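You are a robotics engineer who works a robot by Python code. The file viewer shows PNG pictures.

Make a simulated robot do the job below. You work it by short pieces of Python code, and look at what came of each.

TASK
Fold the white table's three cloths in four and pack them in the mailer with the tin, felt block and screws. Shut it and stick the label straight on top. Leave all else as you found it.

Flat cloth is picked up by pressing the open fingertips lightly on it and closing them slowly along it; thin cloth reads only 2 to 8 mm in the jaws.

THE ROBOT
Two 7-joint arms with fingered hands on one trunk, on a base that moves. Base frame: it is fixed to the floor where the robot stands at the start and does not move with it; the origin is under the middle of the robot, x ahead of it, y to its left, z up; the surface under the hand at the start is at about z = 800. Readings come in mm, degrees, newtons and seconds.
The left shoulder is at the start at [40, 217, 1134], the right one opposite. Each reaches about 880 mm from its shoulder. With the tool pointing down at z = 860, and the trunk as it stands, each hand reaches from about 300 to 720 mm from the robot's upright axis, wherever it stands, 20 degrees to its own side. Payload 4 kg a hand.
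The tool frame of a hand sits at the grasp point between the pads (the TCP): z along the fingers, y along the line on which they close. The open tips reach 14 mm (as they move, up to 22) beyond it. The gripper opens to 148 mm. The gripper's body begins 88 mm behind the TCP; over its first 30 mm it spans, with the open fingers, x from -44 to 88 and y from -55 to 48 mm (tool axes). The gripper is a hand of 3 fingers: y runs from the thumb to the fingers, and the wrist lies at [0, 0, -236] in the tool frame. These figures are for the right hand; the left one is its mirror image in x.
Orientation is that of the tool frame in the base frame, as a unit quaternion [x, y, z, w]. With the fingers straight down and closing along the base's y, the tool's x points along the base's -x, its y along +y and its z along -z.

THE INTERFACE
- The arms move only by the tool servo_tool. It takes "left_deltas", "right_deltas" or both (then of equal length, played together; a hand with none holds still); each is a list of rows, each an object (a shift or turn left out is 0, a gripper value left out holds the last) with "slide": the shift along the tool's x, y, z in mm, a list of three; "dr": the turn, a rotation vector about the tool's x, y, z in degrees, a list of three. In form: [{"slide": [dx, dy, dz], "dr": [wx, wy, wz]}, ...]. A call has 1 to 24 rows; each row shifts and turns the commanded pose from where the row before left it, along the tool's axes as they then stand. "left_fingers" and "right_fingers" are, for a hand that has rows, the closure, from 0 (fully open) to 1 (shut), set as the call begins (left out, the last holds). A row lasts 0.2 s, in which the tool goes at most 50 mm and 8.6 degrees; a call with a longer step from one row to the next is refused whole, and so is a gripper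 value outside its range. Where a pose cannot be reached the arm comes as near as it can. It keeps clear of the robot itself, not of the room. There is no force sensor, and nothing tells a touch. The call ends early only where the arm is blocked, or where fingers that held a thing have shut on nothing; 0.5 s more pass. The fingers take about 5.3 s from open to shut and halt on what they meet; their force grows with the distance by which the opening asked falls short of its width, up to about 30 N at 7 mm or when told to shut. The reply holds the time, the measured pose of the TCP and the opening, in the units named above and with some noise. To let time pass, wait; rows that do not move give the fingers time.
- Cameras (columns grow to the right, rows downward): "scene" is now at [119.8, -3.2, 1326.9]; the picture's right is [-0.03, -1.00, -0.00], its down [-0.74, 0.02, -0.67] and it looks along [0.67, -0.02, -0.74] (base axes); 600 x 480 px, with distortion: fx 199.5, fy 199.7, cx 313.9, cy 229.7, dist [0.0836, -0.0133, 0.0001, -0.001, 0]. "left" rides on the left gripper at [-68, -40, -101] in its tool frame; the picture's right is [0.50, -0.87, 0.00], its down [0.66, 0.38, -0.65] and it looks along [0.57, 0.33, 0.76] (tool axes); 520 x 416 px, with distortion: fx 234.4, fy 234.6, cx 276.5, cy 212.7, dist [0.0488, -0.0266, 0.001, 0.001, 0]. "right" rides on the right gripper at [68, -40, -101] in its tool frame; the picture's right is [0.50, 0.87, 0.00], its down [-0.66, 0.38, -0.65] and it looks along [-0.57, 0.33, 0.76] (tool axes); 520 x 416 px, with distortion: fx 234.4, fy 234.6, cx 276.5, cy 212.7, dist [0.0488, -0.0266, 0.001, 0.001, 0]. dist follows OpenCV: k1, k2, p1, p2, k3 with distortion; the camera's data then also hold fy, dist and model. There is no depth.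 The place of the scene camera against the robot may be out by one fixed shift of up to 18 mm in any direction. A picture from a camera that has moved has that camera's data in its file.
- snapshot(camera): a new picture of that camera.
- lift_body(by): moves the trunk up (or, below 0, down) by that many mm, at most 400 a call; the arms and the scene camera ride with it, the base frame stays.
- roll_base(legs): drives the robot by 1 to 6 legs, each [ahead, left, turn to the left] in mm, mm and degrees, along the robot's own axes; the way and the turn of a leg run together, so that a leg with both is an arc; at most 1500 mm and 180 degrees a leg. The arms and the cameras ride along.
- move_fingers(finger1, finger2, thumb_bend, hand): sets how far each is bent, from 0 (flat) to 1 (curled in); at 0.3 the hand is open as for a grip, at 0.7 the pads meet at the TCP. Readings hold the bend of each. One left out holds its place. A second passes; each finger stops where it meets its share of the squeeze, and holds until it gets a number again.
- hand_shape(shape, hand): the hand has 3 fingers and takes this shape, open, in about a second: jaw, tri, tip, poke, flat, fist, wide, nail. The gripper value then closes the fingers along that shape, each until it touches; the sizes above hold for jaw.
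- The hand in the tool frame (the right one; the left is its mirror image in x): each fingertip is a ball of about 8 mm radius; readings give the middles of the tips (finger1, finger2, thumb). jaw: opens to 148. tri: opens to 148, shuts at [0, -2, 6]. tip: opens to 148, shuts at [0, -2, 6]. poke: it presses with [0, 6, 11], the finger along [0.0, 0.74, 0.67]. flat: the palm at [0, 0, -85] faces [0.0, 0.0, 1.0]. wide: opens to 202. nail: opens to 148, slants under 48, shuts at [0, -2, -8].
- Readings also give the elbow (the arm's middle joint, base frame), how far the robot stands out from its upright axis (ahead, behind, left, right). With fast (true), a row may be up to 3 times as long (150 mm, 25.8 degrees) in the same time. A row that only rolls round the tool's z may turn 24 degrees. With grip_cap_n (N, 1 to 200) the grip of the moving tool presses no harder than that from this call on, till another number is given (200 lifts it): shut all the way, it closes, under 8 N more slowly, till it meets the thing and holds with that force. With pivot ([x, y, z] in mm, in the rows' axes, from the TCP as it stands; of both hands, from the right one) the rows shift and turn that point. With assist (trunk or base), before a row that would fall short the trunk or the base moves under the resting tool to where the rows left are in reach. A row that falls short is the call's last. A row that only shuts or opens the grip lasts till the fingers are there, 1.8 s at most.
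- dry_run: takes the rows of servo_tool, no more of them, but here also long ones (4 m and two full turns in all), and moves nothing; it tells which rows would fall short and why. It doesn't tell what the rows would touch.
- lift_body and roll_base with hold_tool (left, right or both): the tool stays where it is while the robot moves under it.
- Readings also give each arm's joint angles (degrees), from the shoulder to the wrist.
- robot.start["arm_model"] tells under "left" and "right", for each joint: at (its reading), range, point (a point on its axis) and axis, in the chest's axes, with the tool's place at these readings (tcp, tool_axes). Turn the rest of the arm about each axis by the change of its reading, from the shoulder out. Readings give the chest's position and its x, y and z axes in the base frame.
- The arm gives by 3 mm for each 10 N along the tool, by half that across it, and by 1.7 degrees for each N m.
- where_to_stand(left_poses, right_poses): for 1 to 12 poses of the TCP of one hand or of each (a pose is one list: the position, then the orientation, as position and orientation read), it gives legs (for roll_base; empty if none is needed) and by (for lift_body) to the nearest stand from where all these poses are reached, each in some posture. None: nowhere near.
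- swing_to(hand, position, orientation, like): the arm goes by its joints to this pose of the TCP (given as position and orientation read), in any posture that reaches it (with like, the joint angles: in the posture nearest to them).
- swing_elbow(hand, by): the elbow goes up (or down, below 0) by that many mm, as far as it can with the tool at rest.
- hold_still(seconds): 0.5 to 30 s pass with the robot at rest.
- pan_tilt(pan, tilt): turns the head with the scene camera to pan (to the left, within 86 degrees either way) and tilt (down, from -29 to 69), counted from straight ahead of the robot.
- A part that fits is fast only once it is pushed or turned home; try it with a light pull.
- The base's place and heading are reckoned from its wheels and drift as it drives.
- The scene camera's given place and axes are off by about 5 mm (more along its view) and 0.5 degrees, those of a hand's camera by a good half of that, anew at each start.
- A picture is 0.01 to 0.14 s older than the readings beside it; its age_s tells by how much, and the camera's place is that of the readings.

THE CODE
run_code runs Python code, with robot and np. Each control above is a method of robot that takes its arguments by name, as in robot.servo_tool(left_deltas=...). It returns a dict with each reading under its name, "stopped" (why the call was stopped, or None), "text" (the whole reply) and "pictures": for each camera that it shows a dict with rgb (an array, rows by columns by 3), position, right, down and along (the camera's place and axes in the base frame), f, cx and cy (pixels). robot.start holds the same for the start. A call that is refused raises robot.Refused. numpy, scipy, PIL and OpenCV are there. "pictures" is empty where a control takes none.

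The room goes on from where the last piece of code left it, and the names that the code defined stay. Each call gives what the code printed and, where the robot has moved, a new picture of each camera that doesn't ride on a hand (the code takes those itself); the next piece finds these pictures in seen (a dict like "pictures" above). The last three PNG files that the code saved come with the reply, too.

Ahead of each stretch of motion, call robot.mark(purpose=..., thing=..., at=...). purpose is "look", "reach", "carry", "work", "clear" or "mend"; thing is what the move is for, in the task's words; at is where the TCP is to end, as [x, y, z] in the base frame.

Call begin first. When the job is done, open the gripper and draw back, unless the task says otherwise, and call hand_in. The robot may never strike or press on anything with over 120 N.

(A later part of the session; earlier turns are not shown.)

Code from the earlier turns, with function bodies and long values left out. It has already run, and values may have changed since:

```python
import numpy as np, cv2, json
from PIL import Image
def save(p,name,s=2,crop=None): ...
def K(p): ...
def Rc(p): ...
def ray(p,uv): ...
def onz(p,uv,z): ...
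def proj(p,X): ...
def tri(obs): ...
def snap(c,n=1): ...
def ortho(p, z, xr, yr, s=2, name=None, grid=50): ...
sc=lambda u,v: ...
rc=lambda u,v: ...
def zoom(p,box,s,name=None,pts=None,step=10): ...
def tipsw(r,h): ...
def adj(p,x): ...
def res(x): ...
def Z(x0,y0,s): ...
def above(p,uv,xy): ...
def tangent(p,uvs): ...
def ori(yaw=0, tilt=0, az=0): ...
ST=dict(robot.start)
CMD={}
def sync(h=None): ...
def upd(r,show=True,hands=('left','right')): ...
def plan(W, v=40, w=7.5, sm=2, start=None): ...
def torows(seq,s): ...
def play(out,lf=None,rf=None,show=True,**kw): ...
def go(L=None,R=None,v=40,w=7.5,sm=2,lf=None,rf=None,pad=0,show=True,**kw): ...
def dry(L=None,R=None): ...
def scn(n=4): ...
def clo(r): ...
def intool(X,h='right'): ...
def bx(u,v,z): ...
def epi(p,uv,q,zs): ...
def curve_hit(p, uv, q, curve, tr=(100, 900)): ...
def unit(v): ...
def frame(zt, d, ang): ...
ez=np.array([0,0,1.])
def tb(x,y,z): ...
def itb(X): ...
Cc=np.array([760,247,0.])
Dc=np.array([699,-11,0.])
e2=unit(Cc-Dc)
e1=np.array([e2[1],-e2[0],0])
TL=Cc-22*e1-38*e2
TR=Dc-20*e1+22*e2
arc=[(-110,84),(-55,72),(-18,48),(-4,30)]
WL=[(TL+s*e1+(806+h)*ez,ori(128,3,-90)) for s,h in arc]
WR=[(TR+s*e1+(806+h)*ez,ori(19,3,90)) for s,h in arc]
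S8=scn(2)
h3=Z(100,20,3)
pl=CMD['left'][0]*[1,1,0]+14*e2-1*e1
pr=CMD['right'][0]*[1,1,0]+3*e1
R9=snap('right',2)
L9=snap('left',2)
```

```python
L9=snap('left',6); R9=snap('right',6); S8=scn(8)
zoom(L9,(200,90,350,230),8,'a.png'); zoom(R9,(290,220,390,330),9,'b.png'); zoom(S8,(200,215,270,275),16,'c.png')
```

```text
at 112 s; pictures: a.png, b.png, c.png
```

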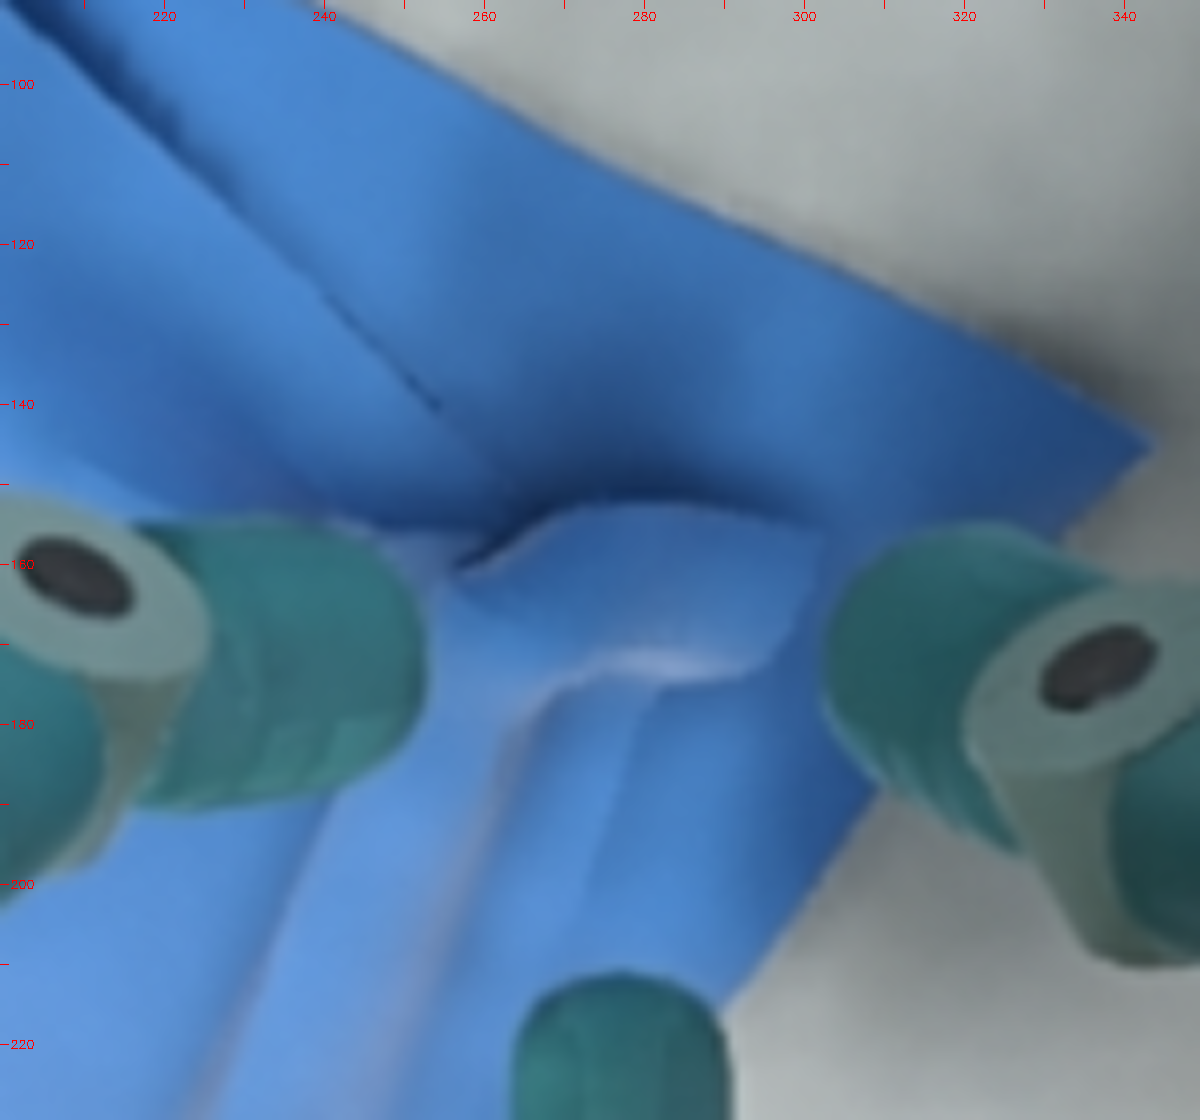

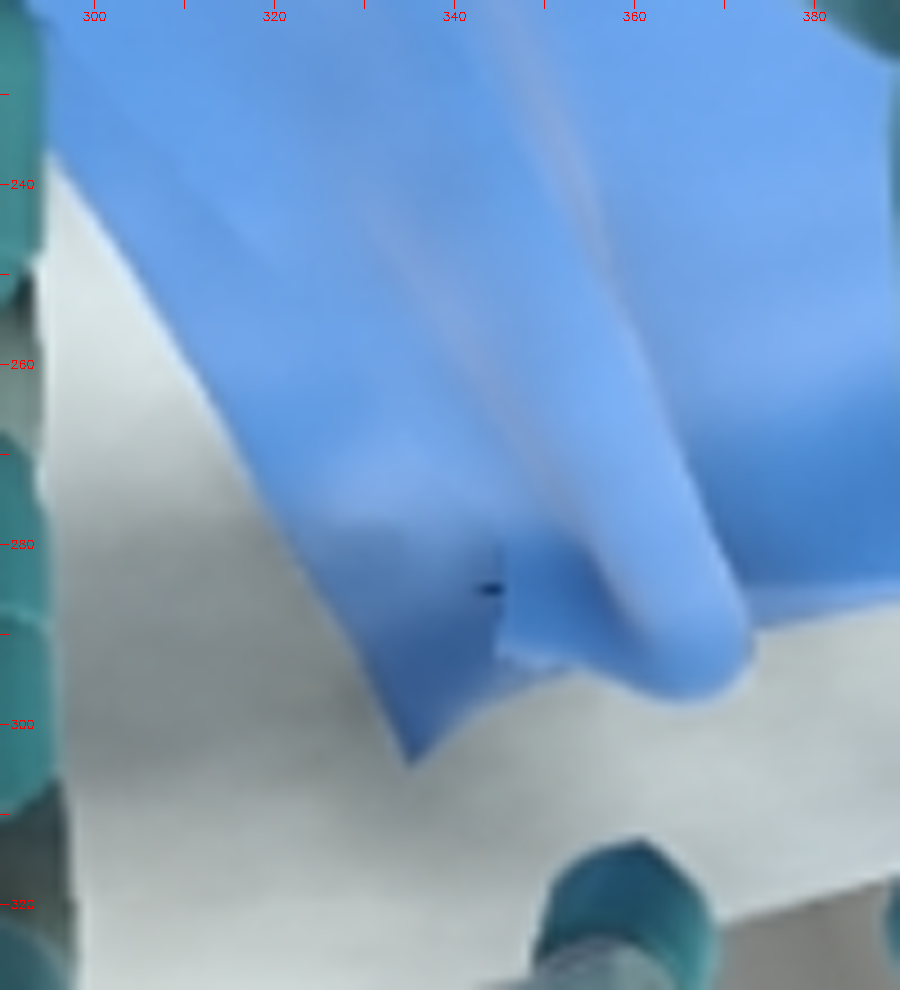

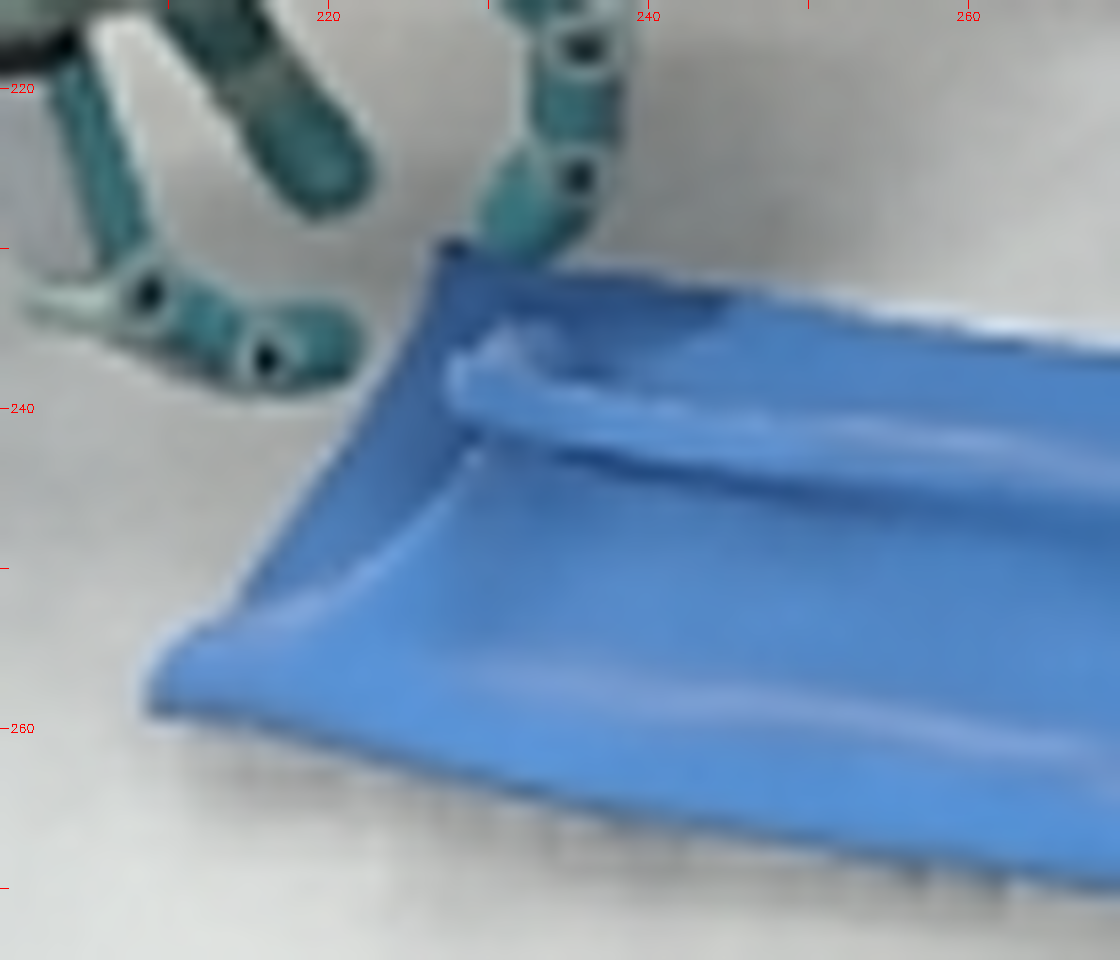

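```python
A_=Z(200,90,8); B_=Z(290,220,9); C_=Z(200,215,16)
print('A',tri([(L9,A_(822,540)),(R9,B_(500,655))]),tri([(L9,A_(822,540)),(R9,B_(500,655)),(S8,C_(510,320))]))
print('C',tri([(L9,A_(1155,443)),(R9,B_(412,768))]))
print('dome',curve_hit(L9,A_(600,503),R9,[B_(580,672),B_(640,698),B_(700,702),B_(745,680),B_(753,640)],(100,250)))
print('dome',curve_hit(L9,A_(520,530),R9,[B_(580,672),B_(640,698),B_(700,702),B_(745,680),B_(753,640)],(100,250)))
print('pt',curve_hit(L9,A_(770,665),R9,[B_(500,655),B_(500,540),B_(400,400),B_(330,270)],(100,250)))
def enh(p,box,s,name,ch=0):
    x0,y0,x1,y1=box; im=np.asarray(p['rgb']).astype(np.float32)[y0:y1,x0:x1].sum(2)
    im=cv2.resize(im,None,fx=s,fy=s,interpolation=cv2.INTER_CUBIC); hp=im-cv2.GaussianBlur(im,(0,0),4*s)
    Image.fromarray(np.clip(128+hp*3,0,255).astype(np.uint8)).save(name)
enh(L9,(200,90,350,230),8,'a.png'); enh(R9,(290,220,390,330),9,'b.png')
```

```text
A (array([751. , 227.9, 806.3]), [[-0.9, -0.5], [-0.5, 0.3]]) (array([751.7, 225.8, 806.5]), [[-0.6, 2.3], [-1.7, 0.0], [-0.8, 0.6]])
C (array([776. , 243.1, 809.7]), [[-1.4, -0.8], [-0.6, 0.5]])
dome (array([730.4, 234.6, 817.6]), 0.1, array([364.3, 297.5]))
dome (array([724. , 232.4, 819.7]), 0.1, array([368.8, 296.7]))
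pt (array([748.6, 217.6, 812.5]), 2.1, array([343.5, 293.6]))
at 112 s; pictures: a.png, b.png
```

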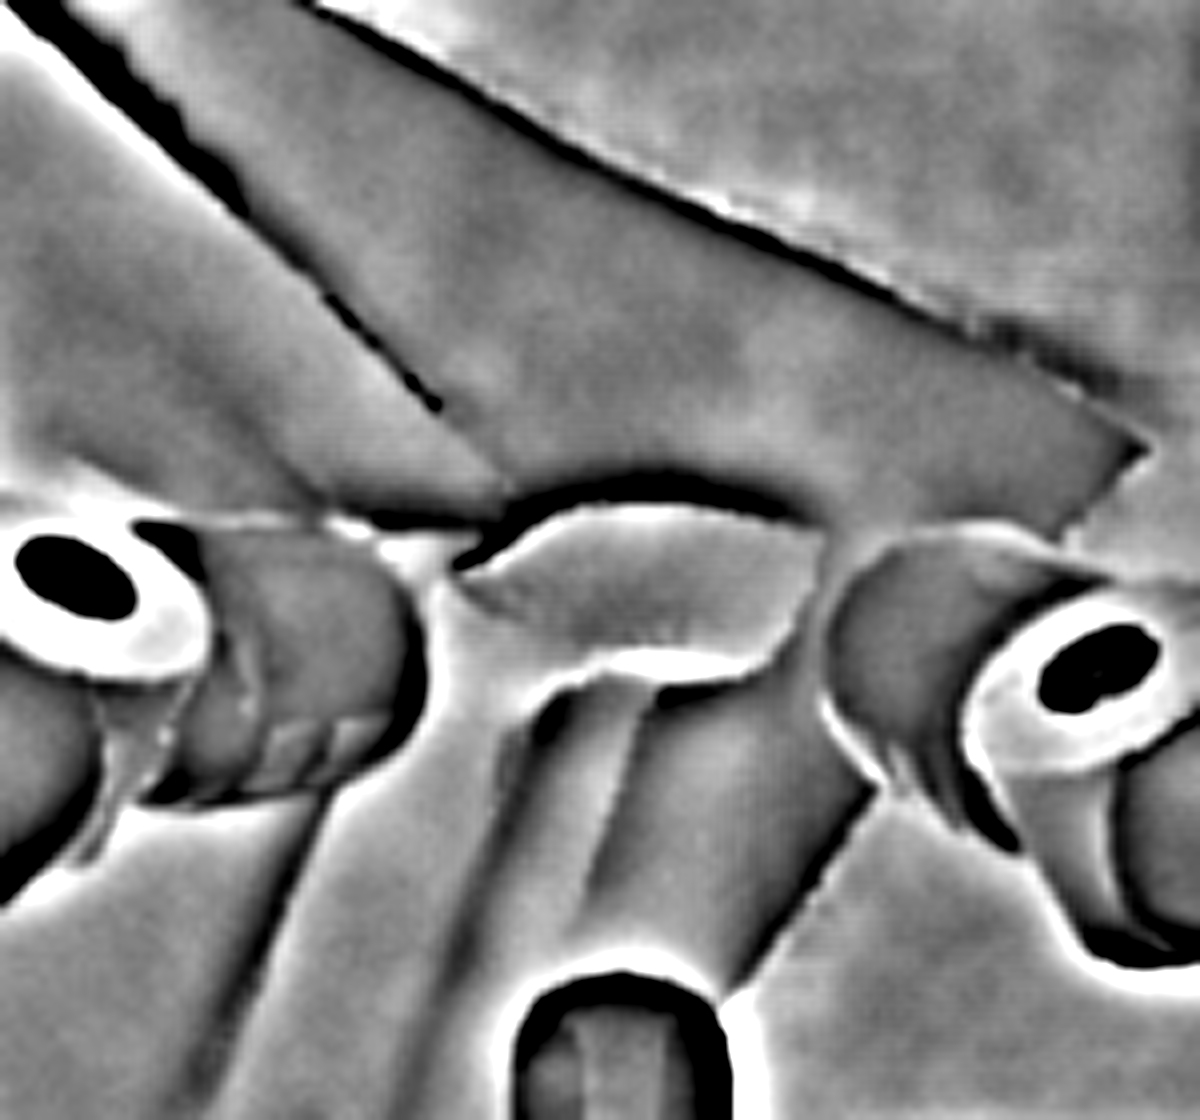

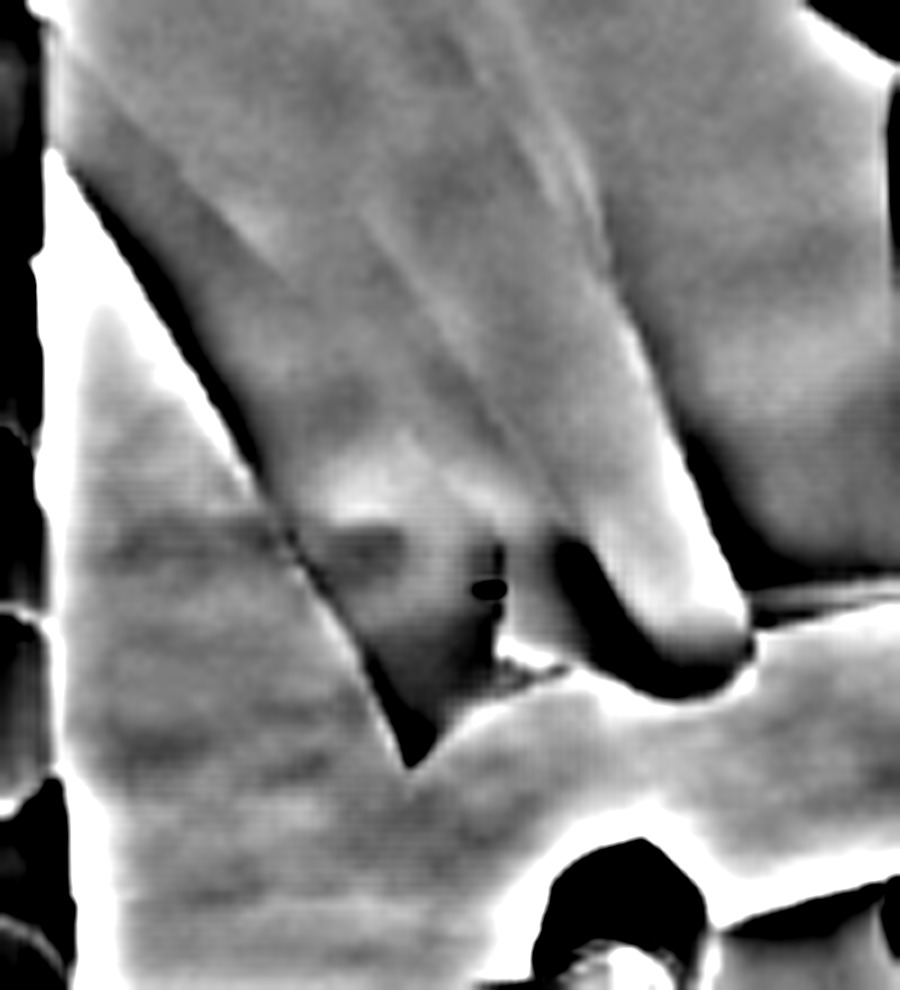

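```python
def bend(r): return 0.3+0.4*(82-r)/74
robot.mark(purpose='mend',thing='blue cloth',at=[734,219,815])
r=robot.move_fingers(finger1=bend(38),finger2=bend(38),thumb_bend=bend(10),hand='left'); upd(r,True,['left']); print(ST['left_fingertips'])
go(L=[([735,219,835],ori(128)),([735,219,814.5],None)],v=[25,10]); print(ST['left_fingertips'])
L9=snap('left',1); zoom(L9,(100,20,460,380),2.5,'a.png')
```

```text
t=112.4 left p=[732.8, 229.8, 860.7] err=[-0.3  1.1  0.7] ang=0.2 w=31.1 bend=[0.53, 0.53, 0.68] q=[80.0, 46.3, -81.4, 92.5, -130.0, 108.5, 52.7] el=[524.0, 432.0, 1096.0]
[[-33.4, 19.3, 6.0], [33.9, 19.7, 5.6], [-0.1, -11.9, 5.8]]
t=114.0 left p=[734.8, 220.1, 816.9] err=[-0.2  1.1  2.4] ang=0.3 w=31.1 bend=[0.53, 0.53, 0.68] q=[76.2, 43.2, -83.2, 90.5, -133.5, 105.4, 55.6] el=[531.0, 416.0, 1074.0]
[[-33.4, 19.3, 6.0], [33.9, 19.7, 5.6], [-0.1, -11.9, 5.8]]
at 114 s; pictures: scene, a.png
```

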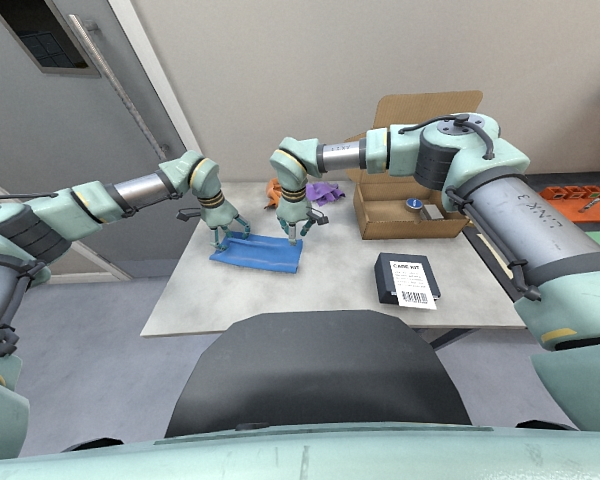

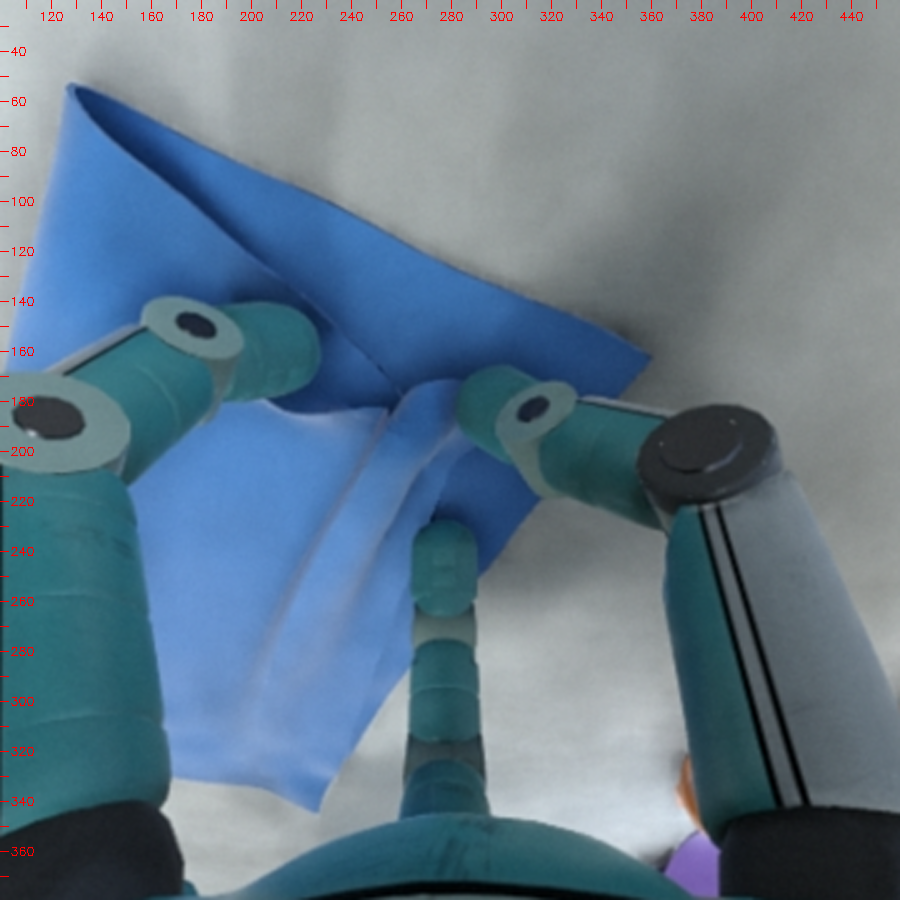

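```python
r=robot.move_fingers(thumb_bend=bend(46),hand='left'); upd(r,True,['left']); print(ST['left_fingertips'])
L9=snap('left',2); zoom(L9,(100,20,460,380),2.5,'a.png'); ortho(L9,804,(620,820),(140,320),5,'b.png',20)
```

```text
t=115.3 left p=[734.9, 219.9, 816.7] err=[-0.1  0.9  2.2] ang=0.1 w=58.8 bend=[0.53, 0.53, 0.5] q=[76.3, 43.1, -83.3, 90.4, -133.4, 105.5, 55.5] el=[532.0, 416.0, 1074.0]
[[-33.4, 19.3, 6.0], [33.9, 19.7, 5.6], [-0.1, -46.1, 6.7]]
at 115 s; pictures: scene, a.png, b.png
```

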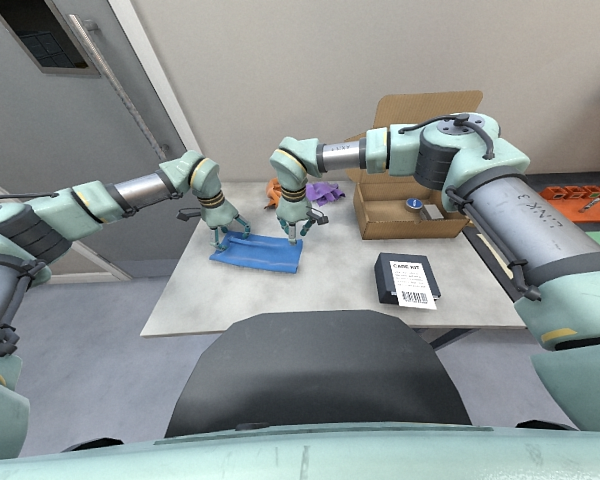

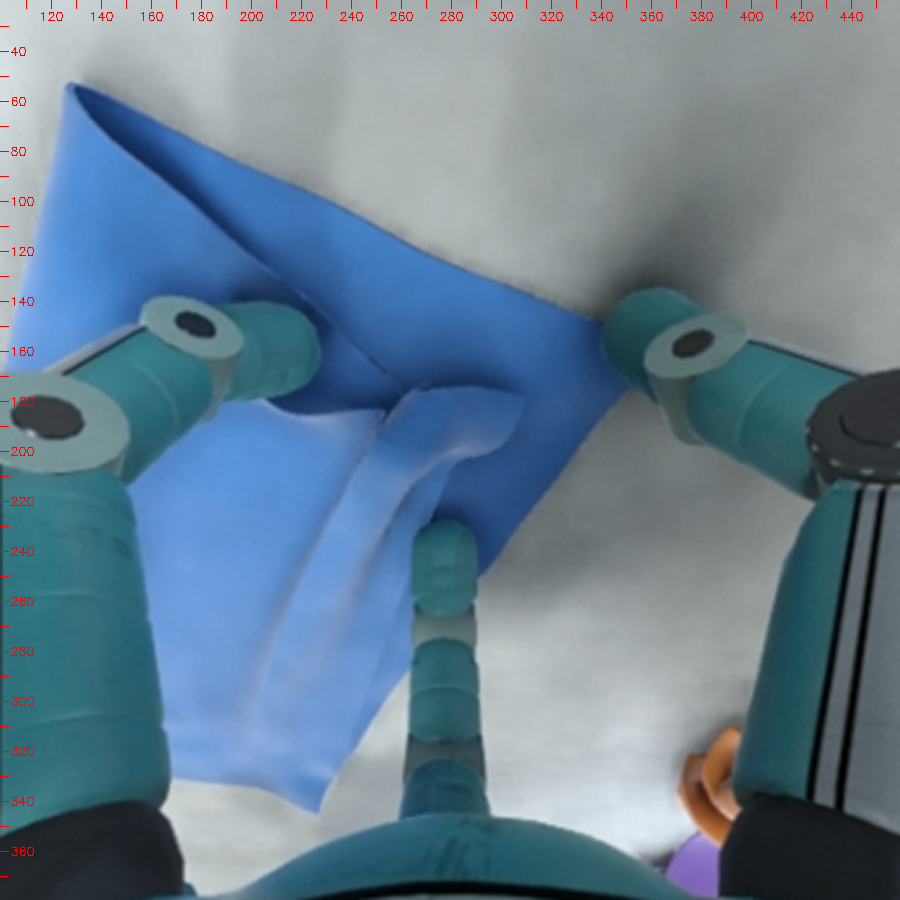

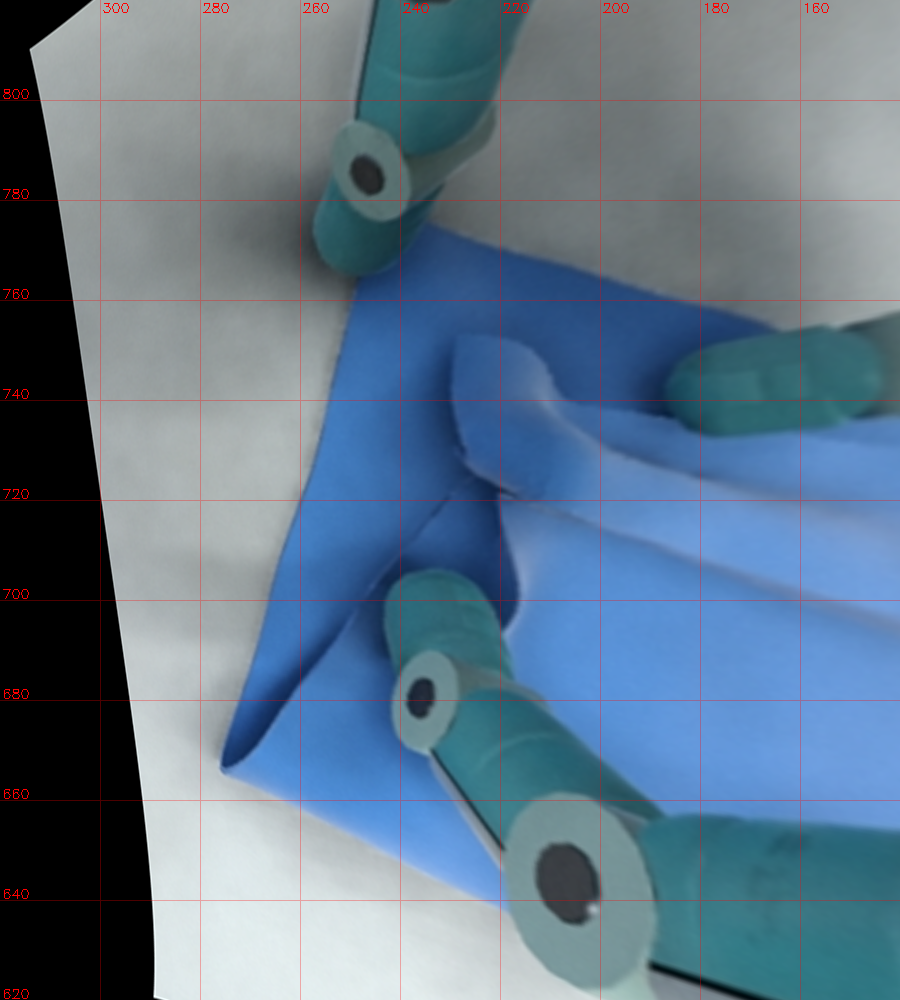

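```python
L10=snap('left',10); R10=snap('right',10)
zoom(L10,(200,140,330,250),10,'a.png'); enh(L10,(200,140,330,250),10,'b.png'); zoom(R10,(300,230,400,330),10,'c.png')
```

```text
at 115 s; pictures: a.png, b.png, c.png
```

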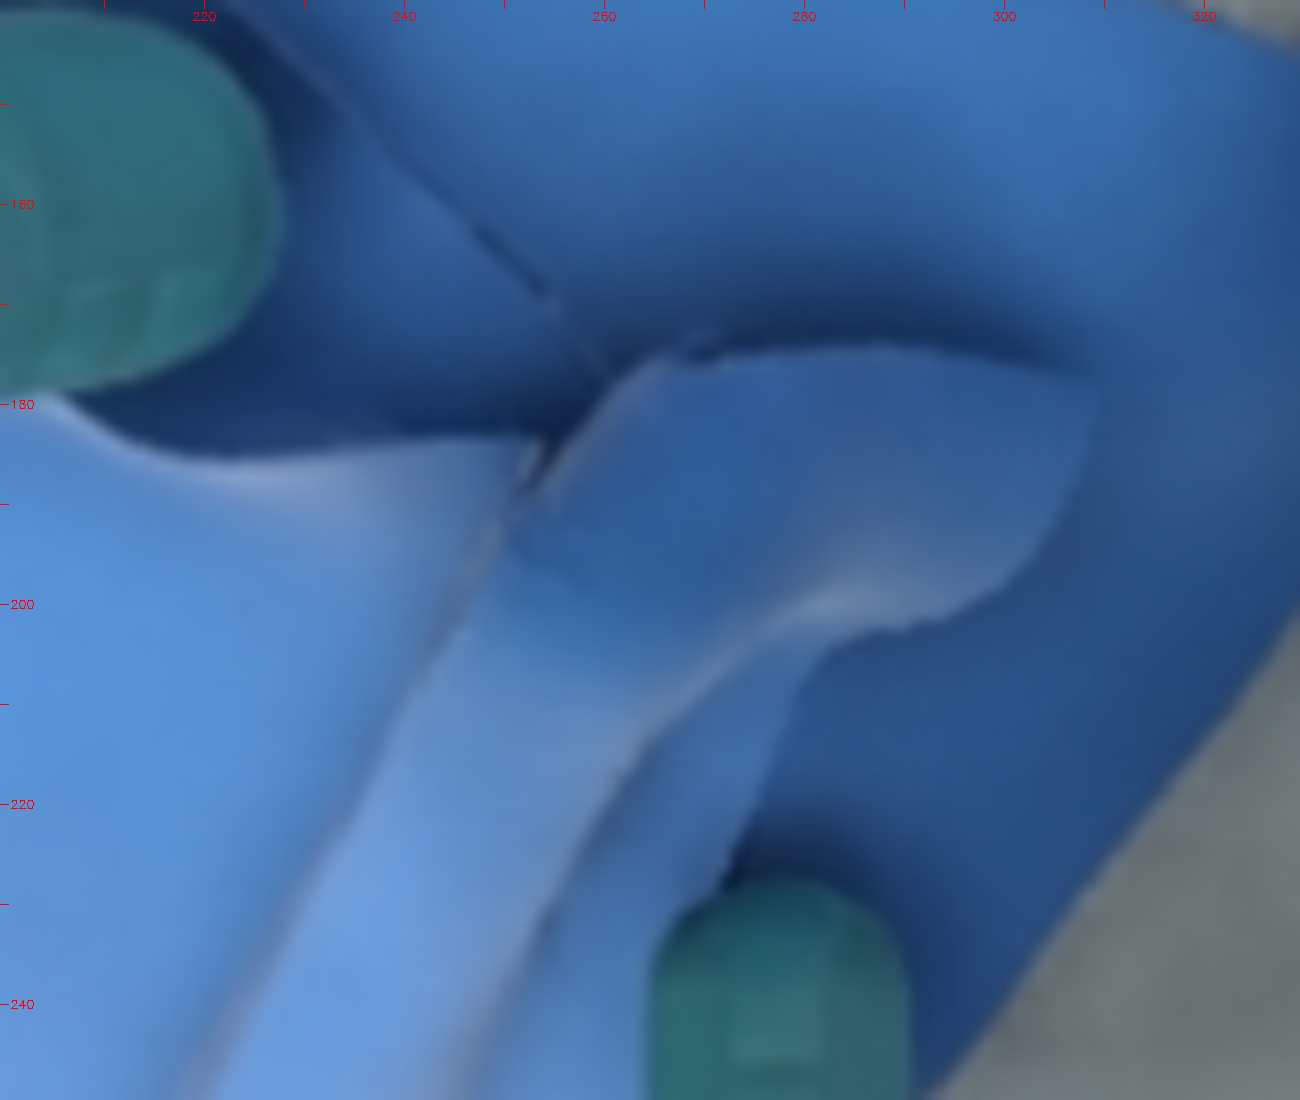

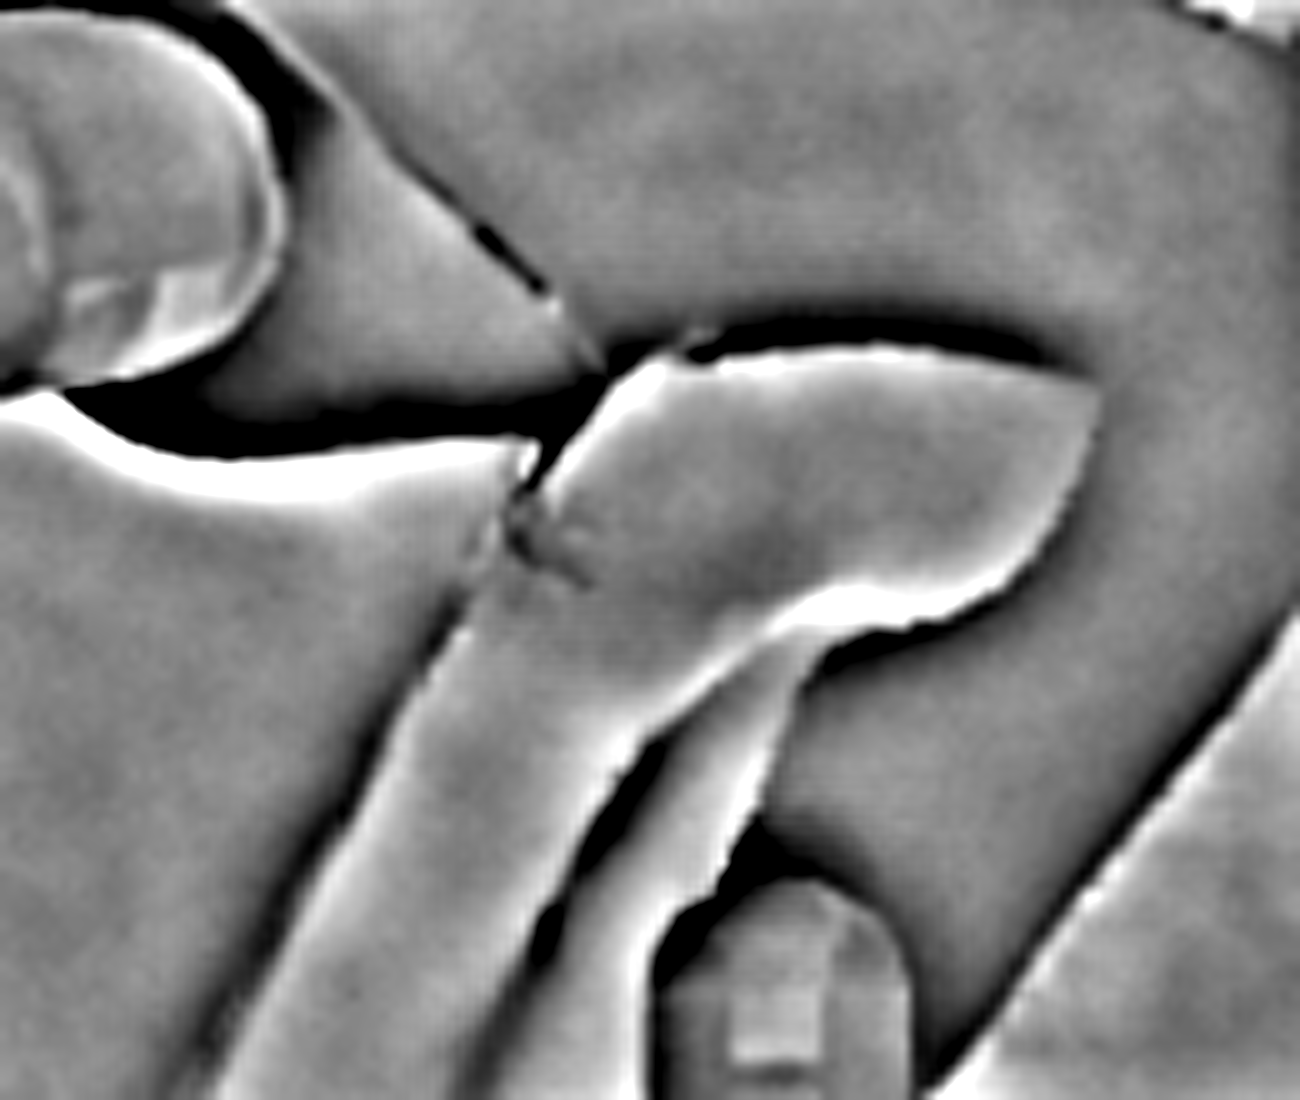

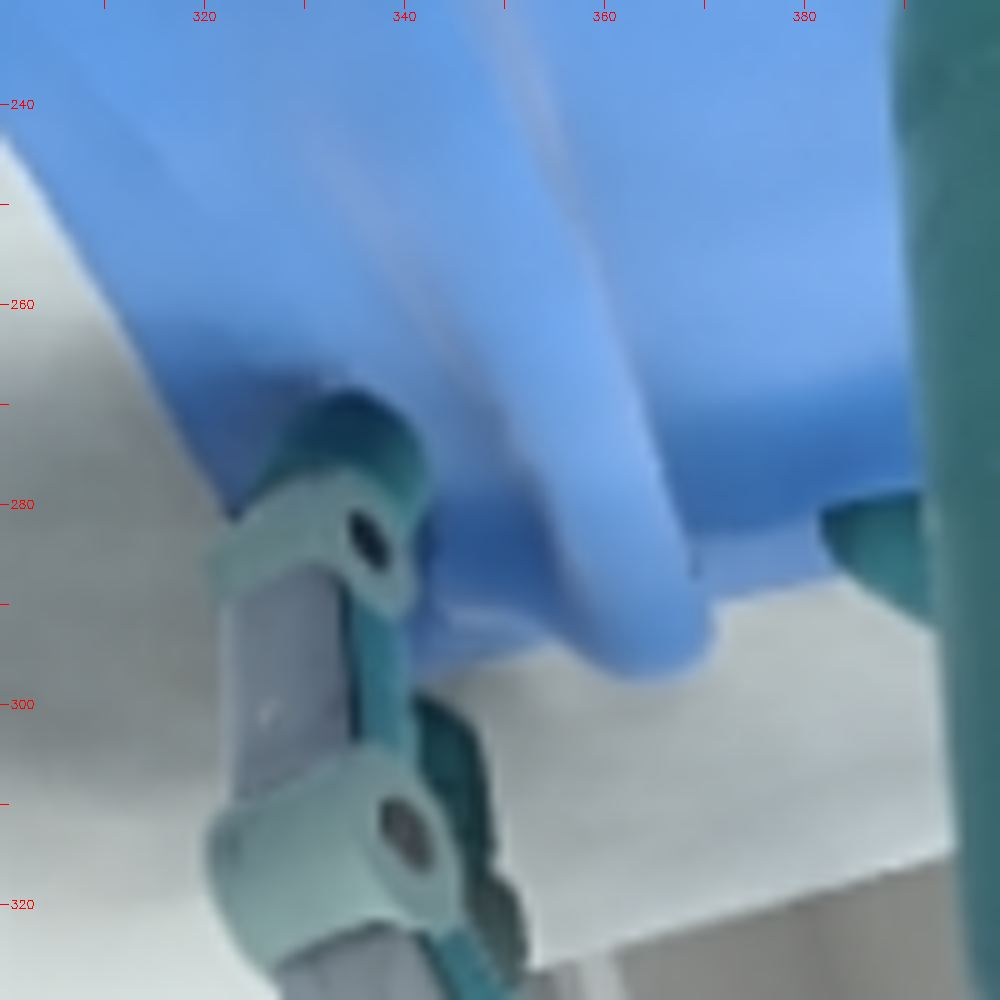

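```python
go(L=[([738,221,836],None)],v=20,show=False)
go(L=[([743,222,834],None)],v=5,sm=1,lf=clo(18),pad=4,grip_cap_n=10); print(ST['left_fingertips'])
go(L=[([743,221,818],None)],v=10)
L9=snap('left',1); zoom(L9,(160,100,400,300),4,'a.png')
go(L=[(None,None)],sm=0,lf=1.0,grip_cap_n=8); print(ST['left_fingertips'])
go(L=[([738,228,850],None)],v=12)
L9=snap('left',1); zoom(L9,(100,20,460,380),2.5,'b.png'); R9=snap('right',2); zoom(R9,(270,200,420,350),6,'c.png')
```

```text
t=118.1 left p=[742.8, 222.8, 834.5] err=[-0.2  0.8  0.5] ang=0.3 w=20.3 bend=[0.65, 0.65, 0.65] q=[78.6, 43.0, -83.4, 89.2, -132.6, 107.0, 53.7] el=[535.0, 415.0, 1085.0]
[[-14.9, 9.0, 5.9], [14.4, 8.1, 5.2], [0.0, -17.8, 6.4]]
t=119.2 left p=[743.1, 221.5, 818.7] err=[0.1 0.5 0.7] ang=0.3 w=19.9 bend=[0.65, 0.65, 0.65] q=[76.8, 42.5, -83.4, 88.4, -133.1, 105.3, 54.2] el=[534.0, 412.0, 1076.0]
t=121.0 left p=[743.2, 221.6, 820.5] err=[0.2 0.6 2.5] ang=0.3 w=0.0 bend=[0.69, 0.7, 0.7] q=[77.0, 42.5, -83.4, 88.3, -133.0, 105.5, 54.1] el=[535.0, 413.0, 1077.0]
[[-4.6, 4.5, 9.6], [5.7, 4.0, 8.0], [0.2, -5.5, 8.0]]
t=122.6 left p=[737.4, 228.6, 850.3] err=[-0.6  0.6  0.3] ang=0.3 w=0.0 bend=[0.69, 0.69, 0.7] q=[80.3, 44.5, -83.5, 91.1, -132.0, 108.7, 53.3] el=[531.0, 423.0, 1095.0]
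at 123 s; pictures: scene, a.png, b.png, c.png
```

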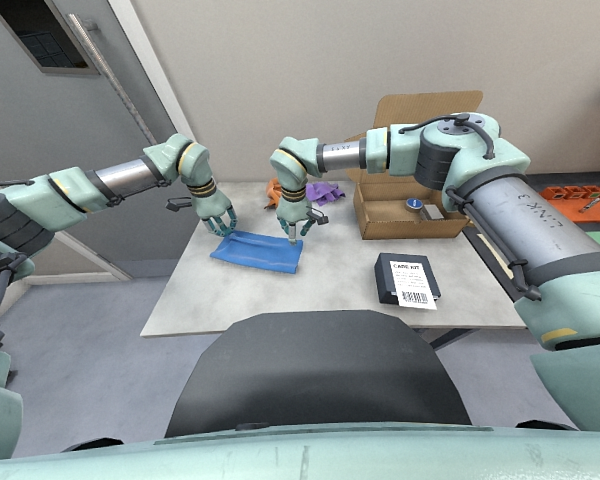

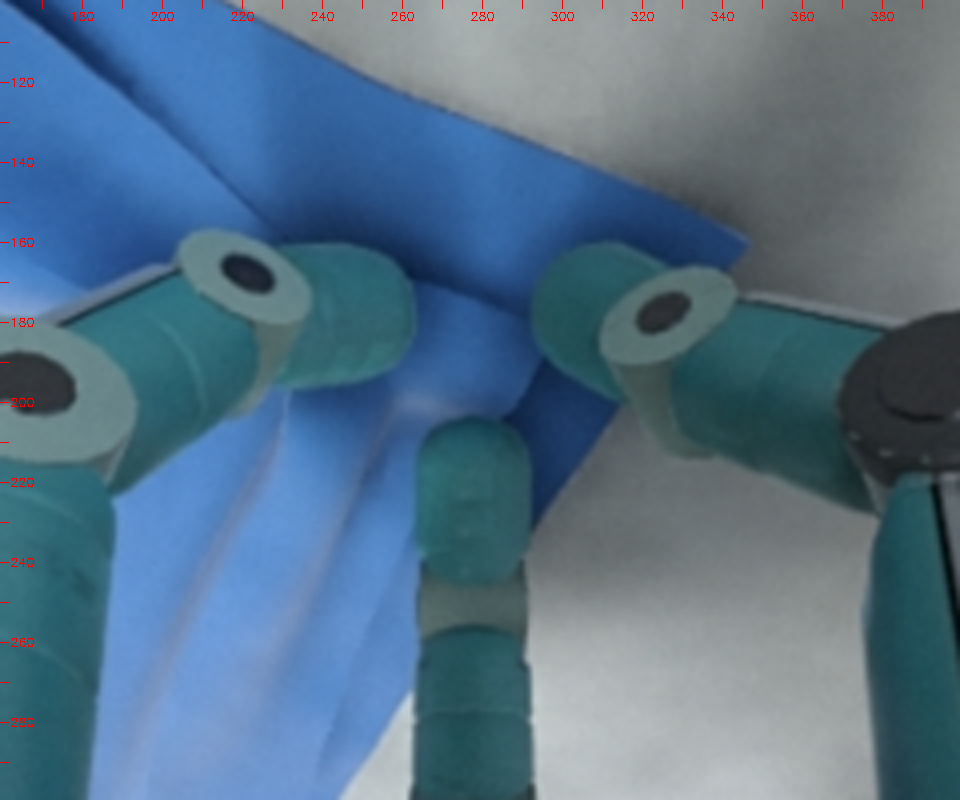

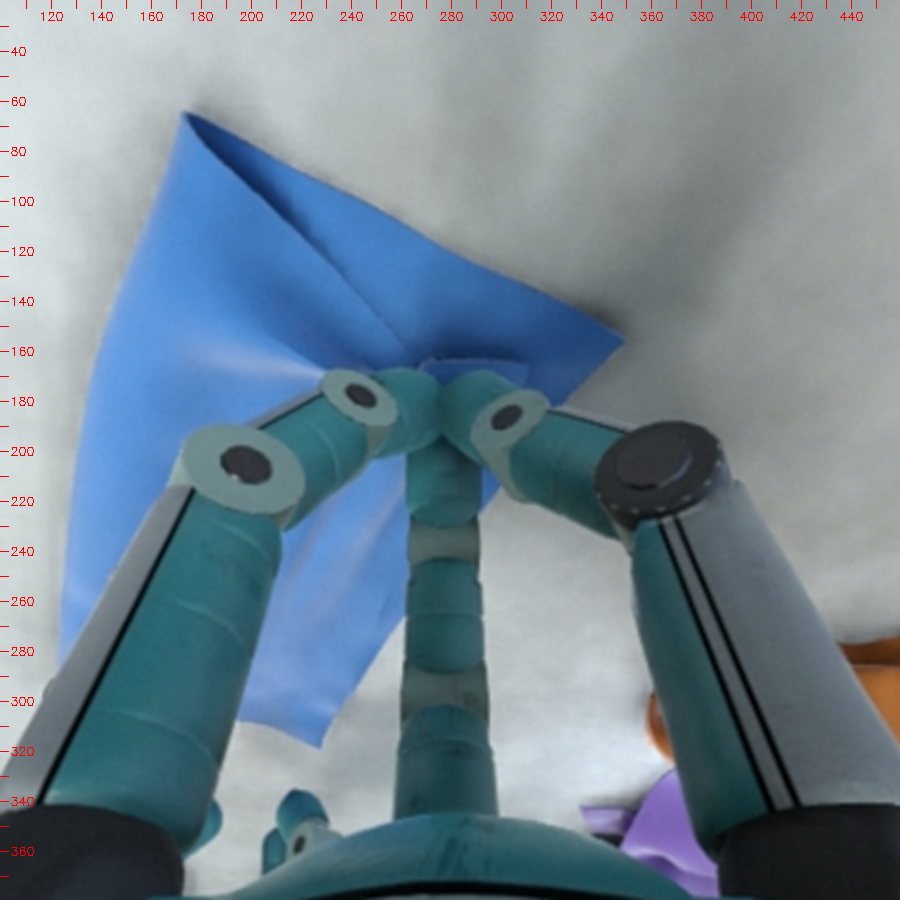

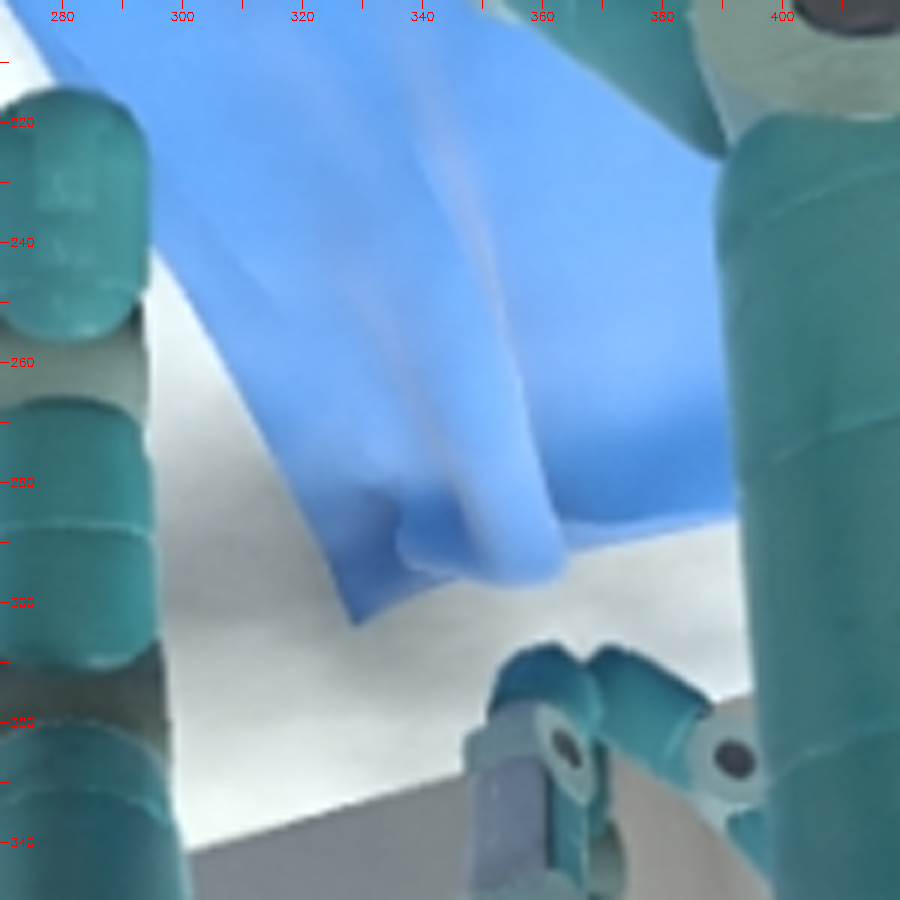

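```python
L9=snap('left',6); R9=snap('right',6); S8=scn(8)
ortho(L9,805,(600,820),(120,320),4.5,'b.png',20);ortho(R9,804,(540,820),(-60,300),3.5,'c.png',20);ortho(S8,806,(520,820),(-80,320),3,'a.png',20)
print(ST['robot x, y, heading'],ST['chest position'])
```

```text
[185.3, -5.3, -4.1] [188.6, -4.9, 1137.8]
at 123 s; pictures: b.png, c.png, a.png
```

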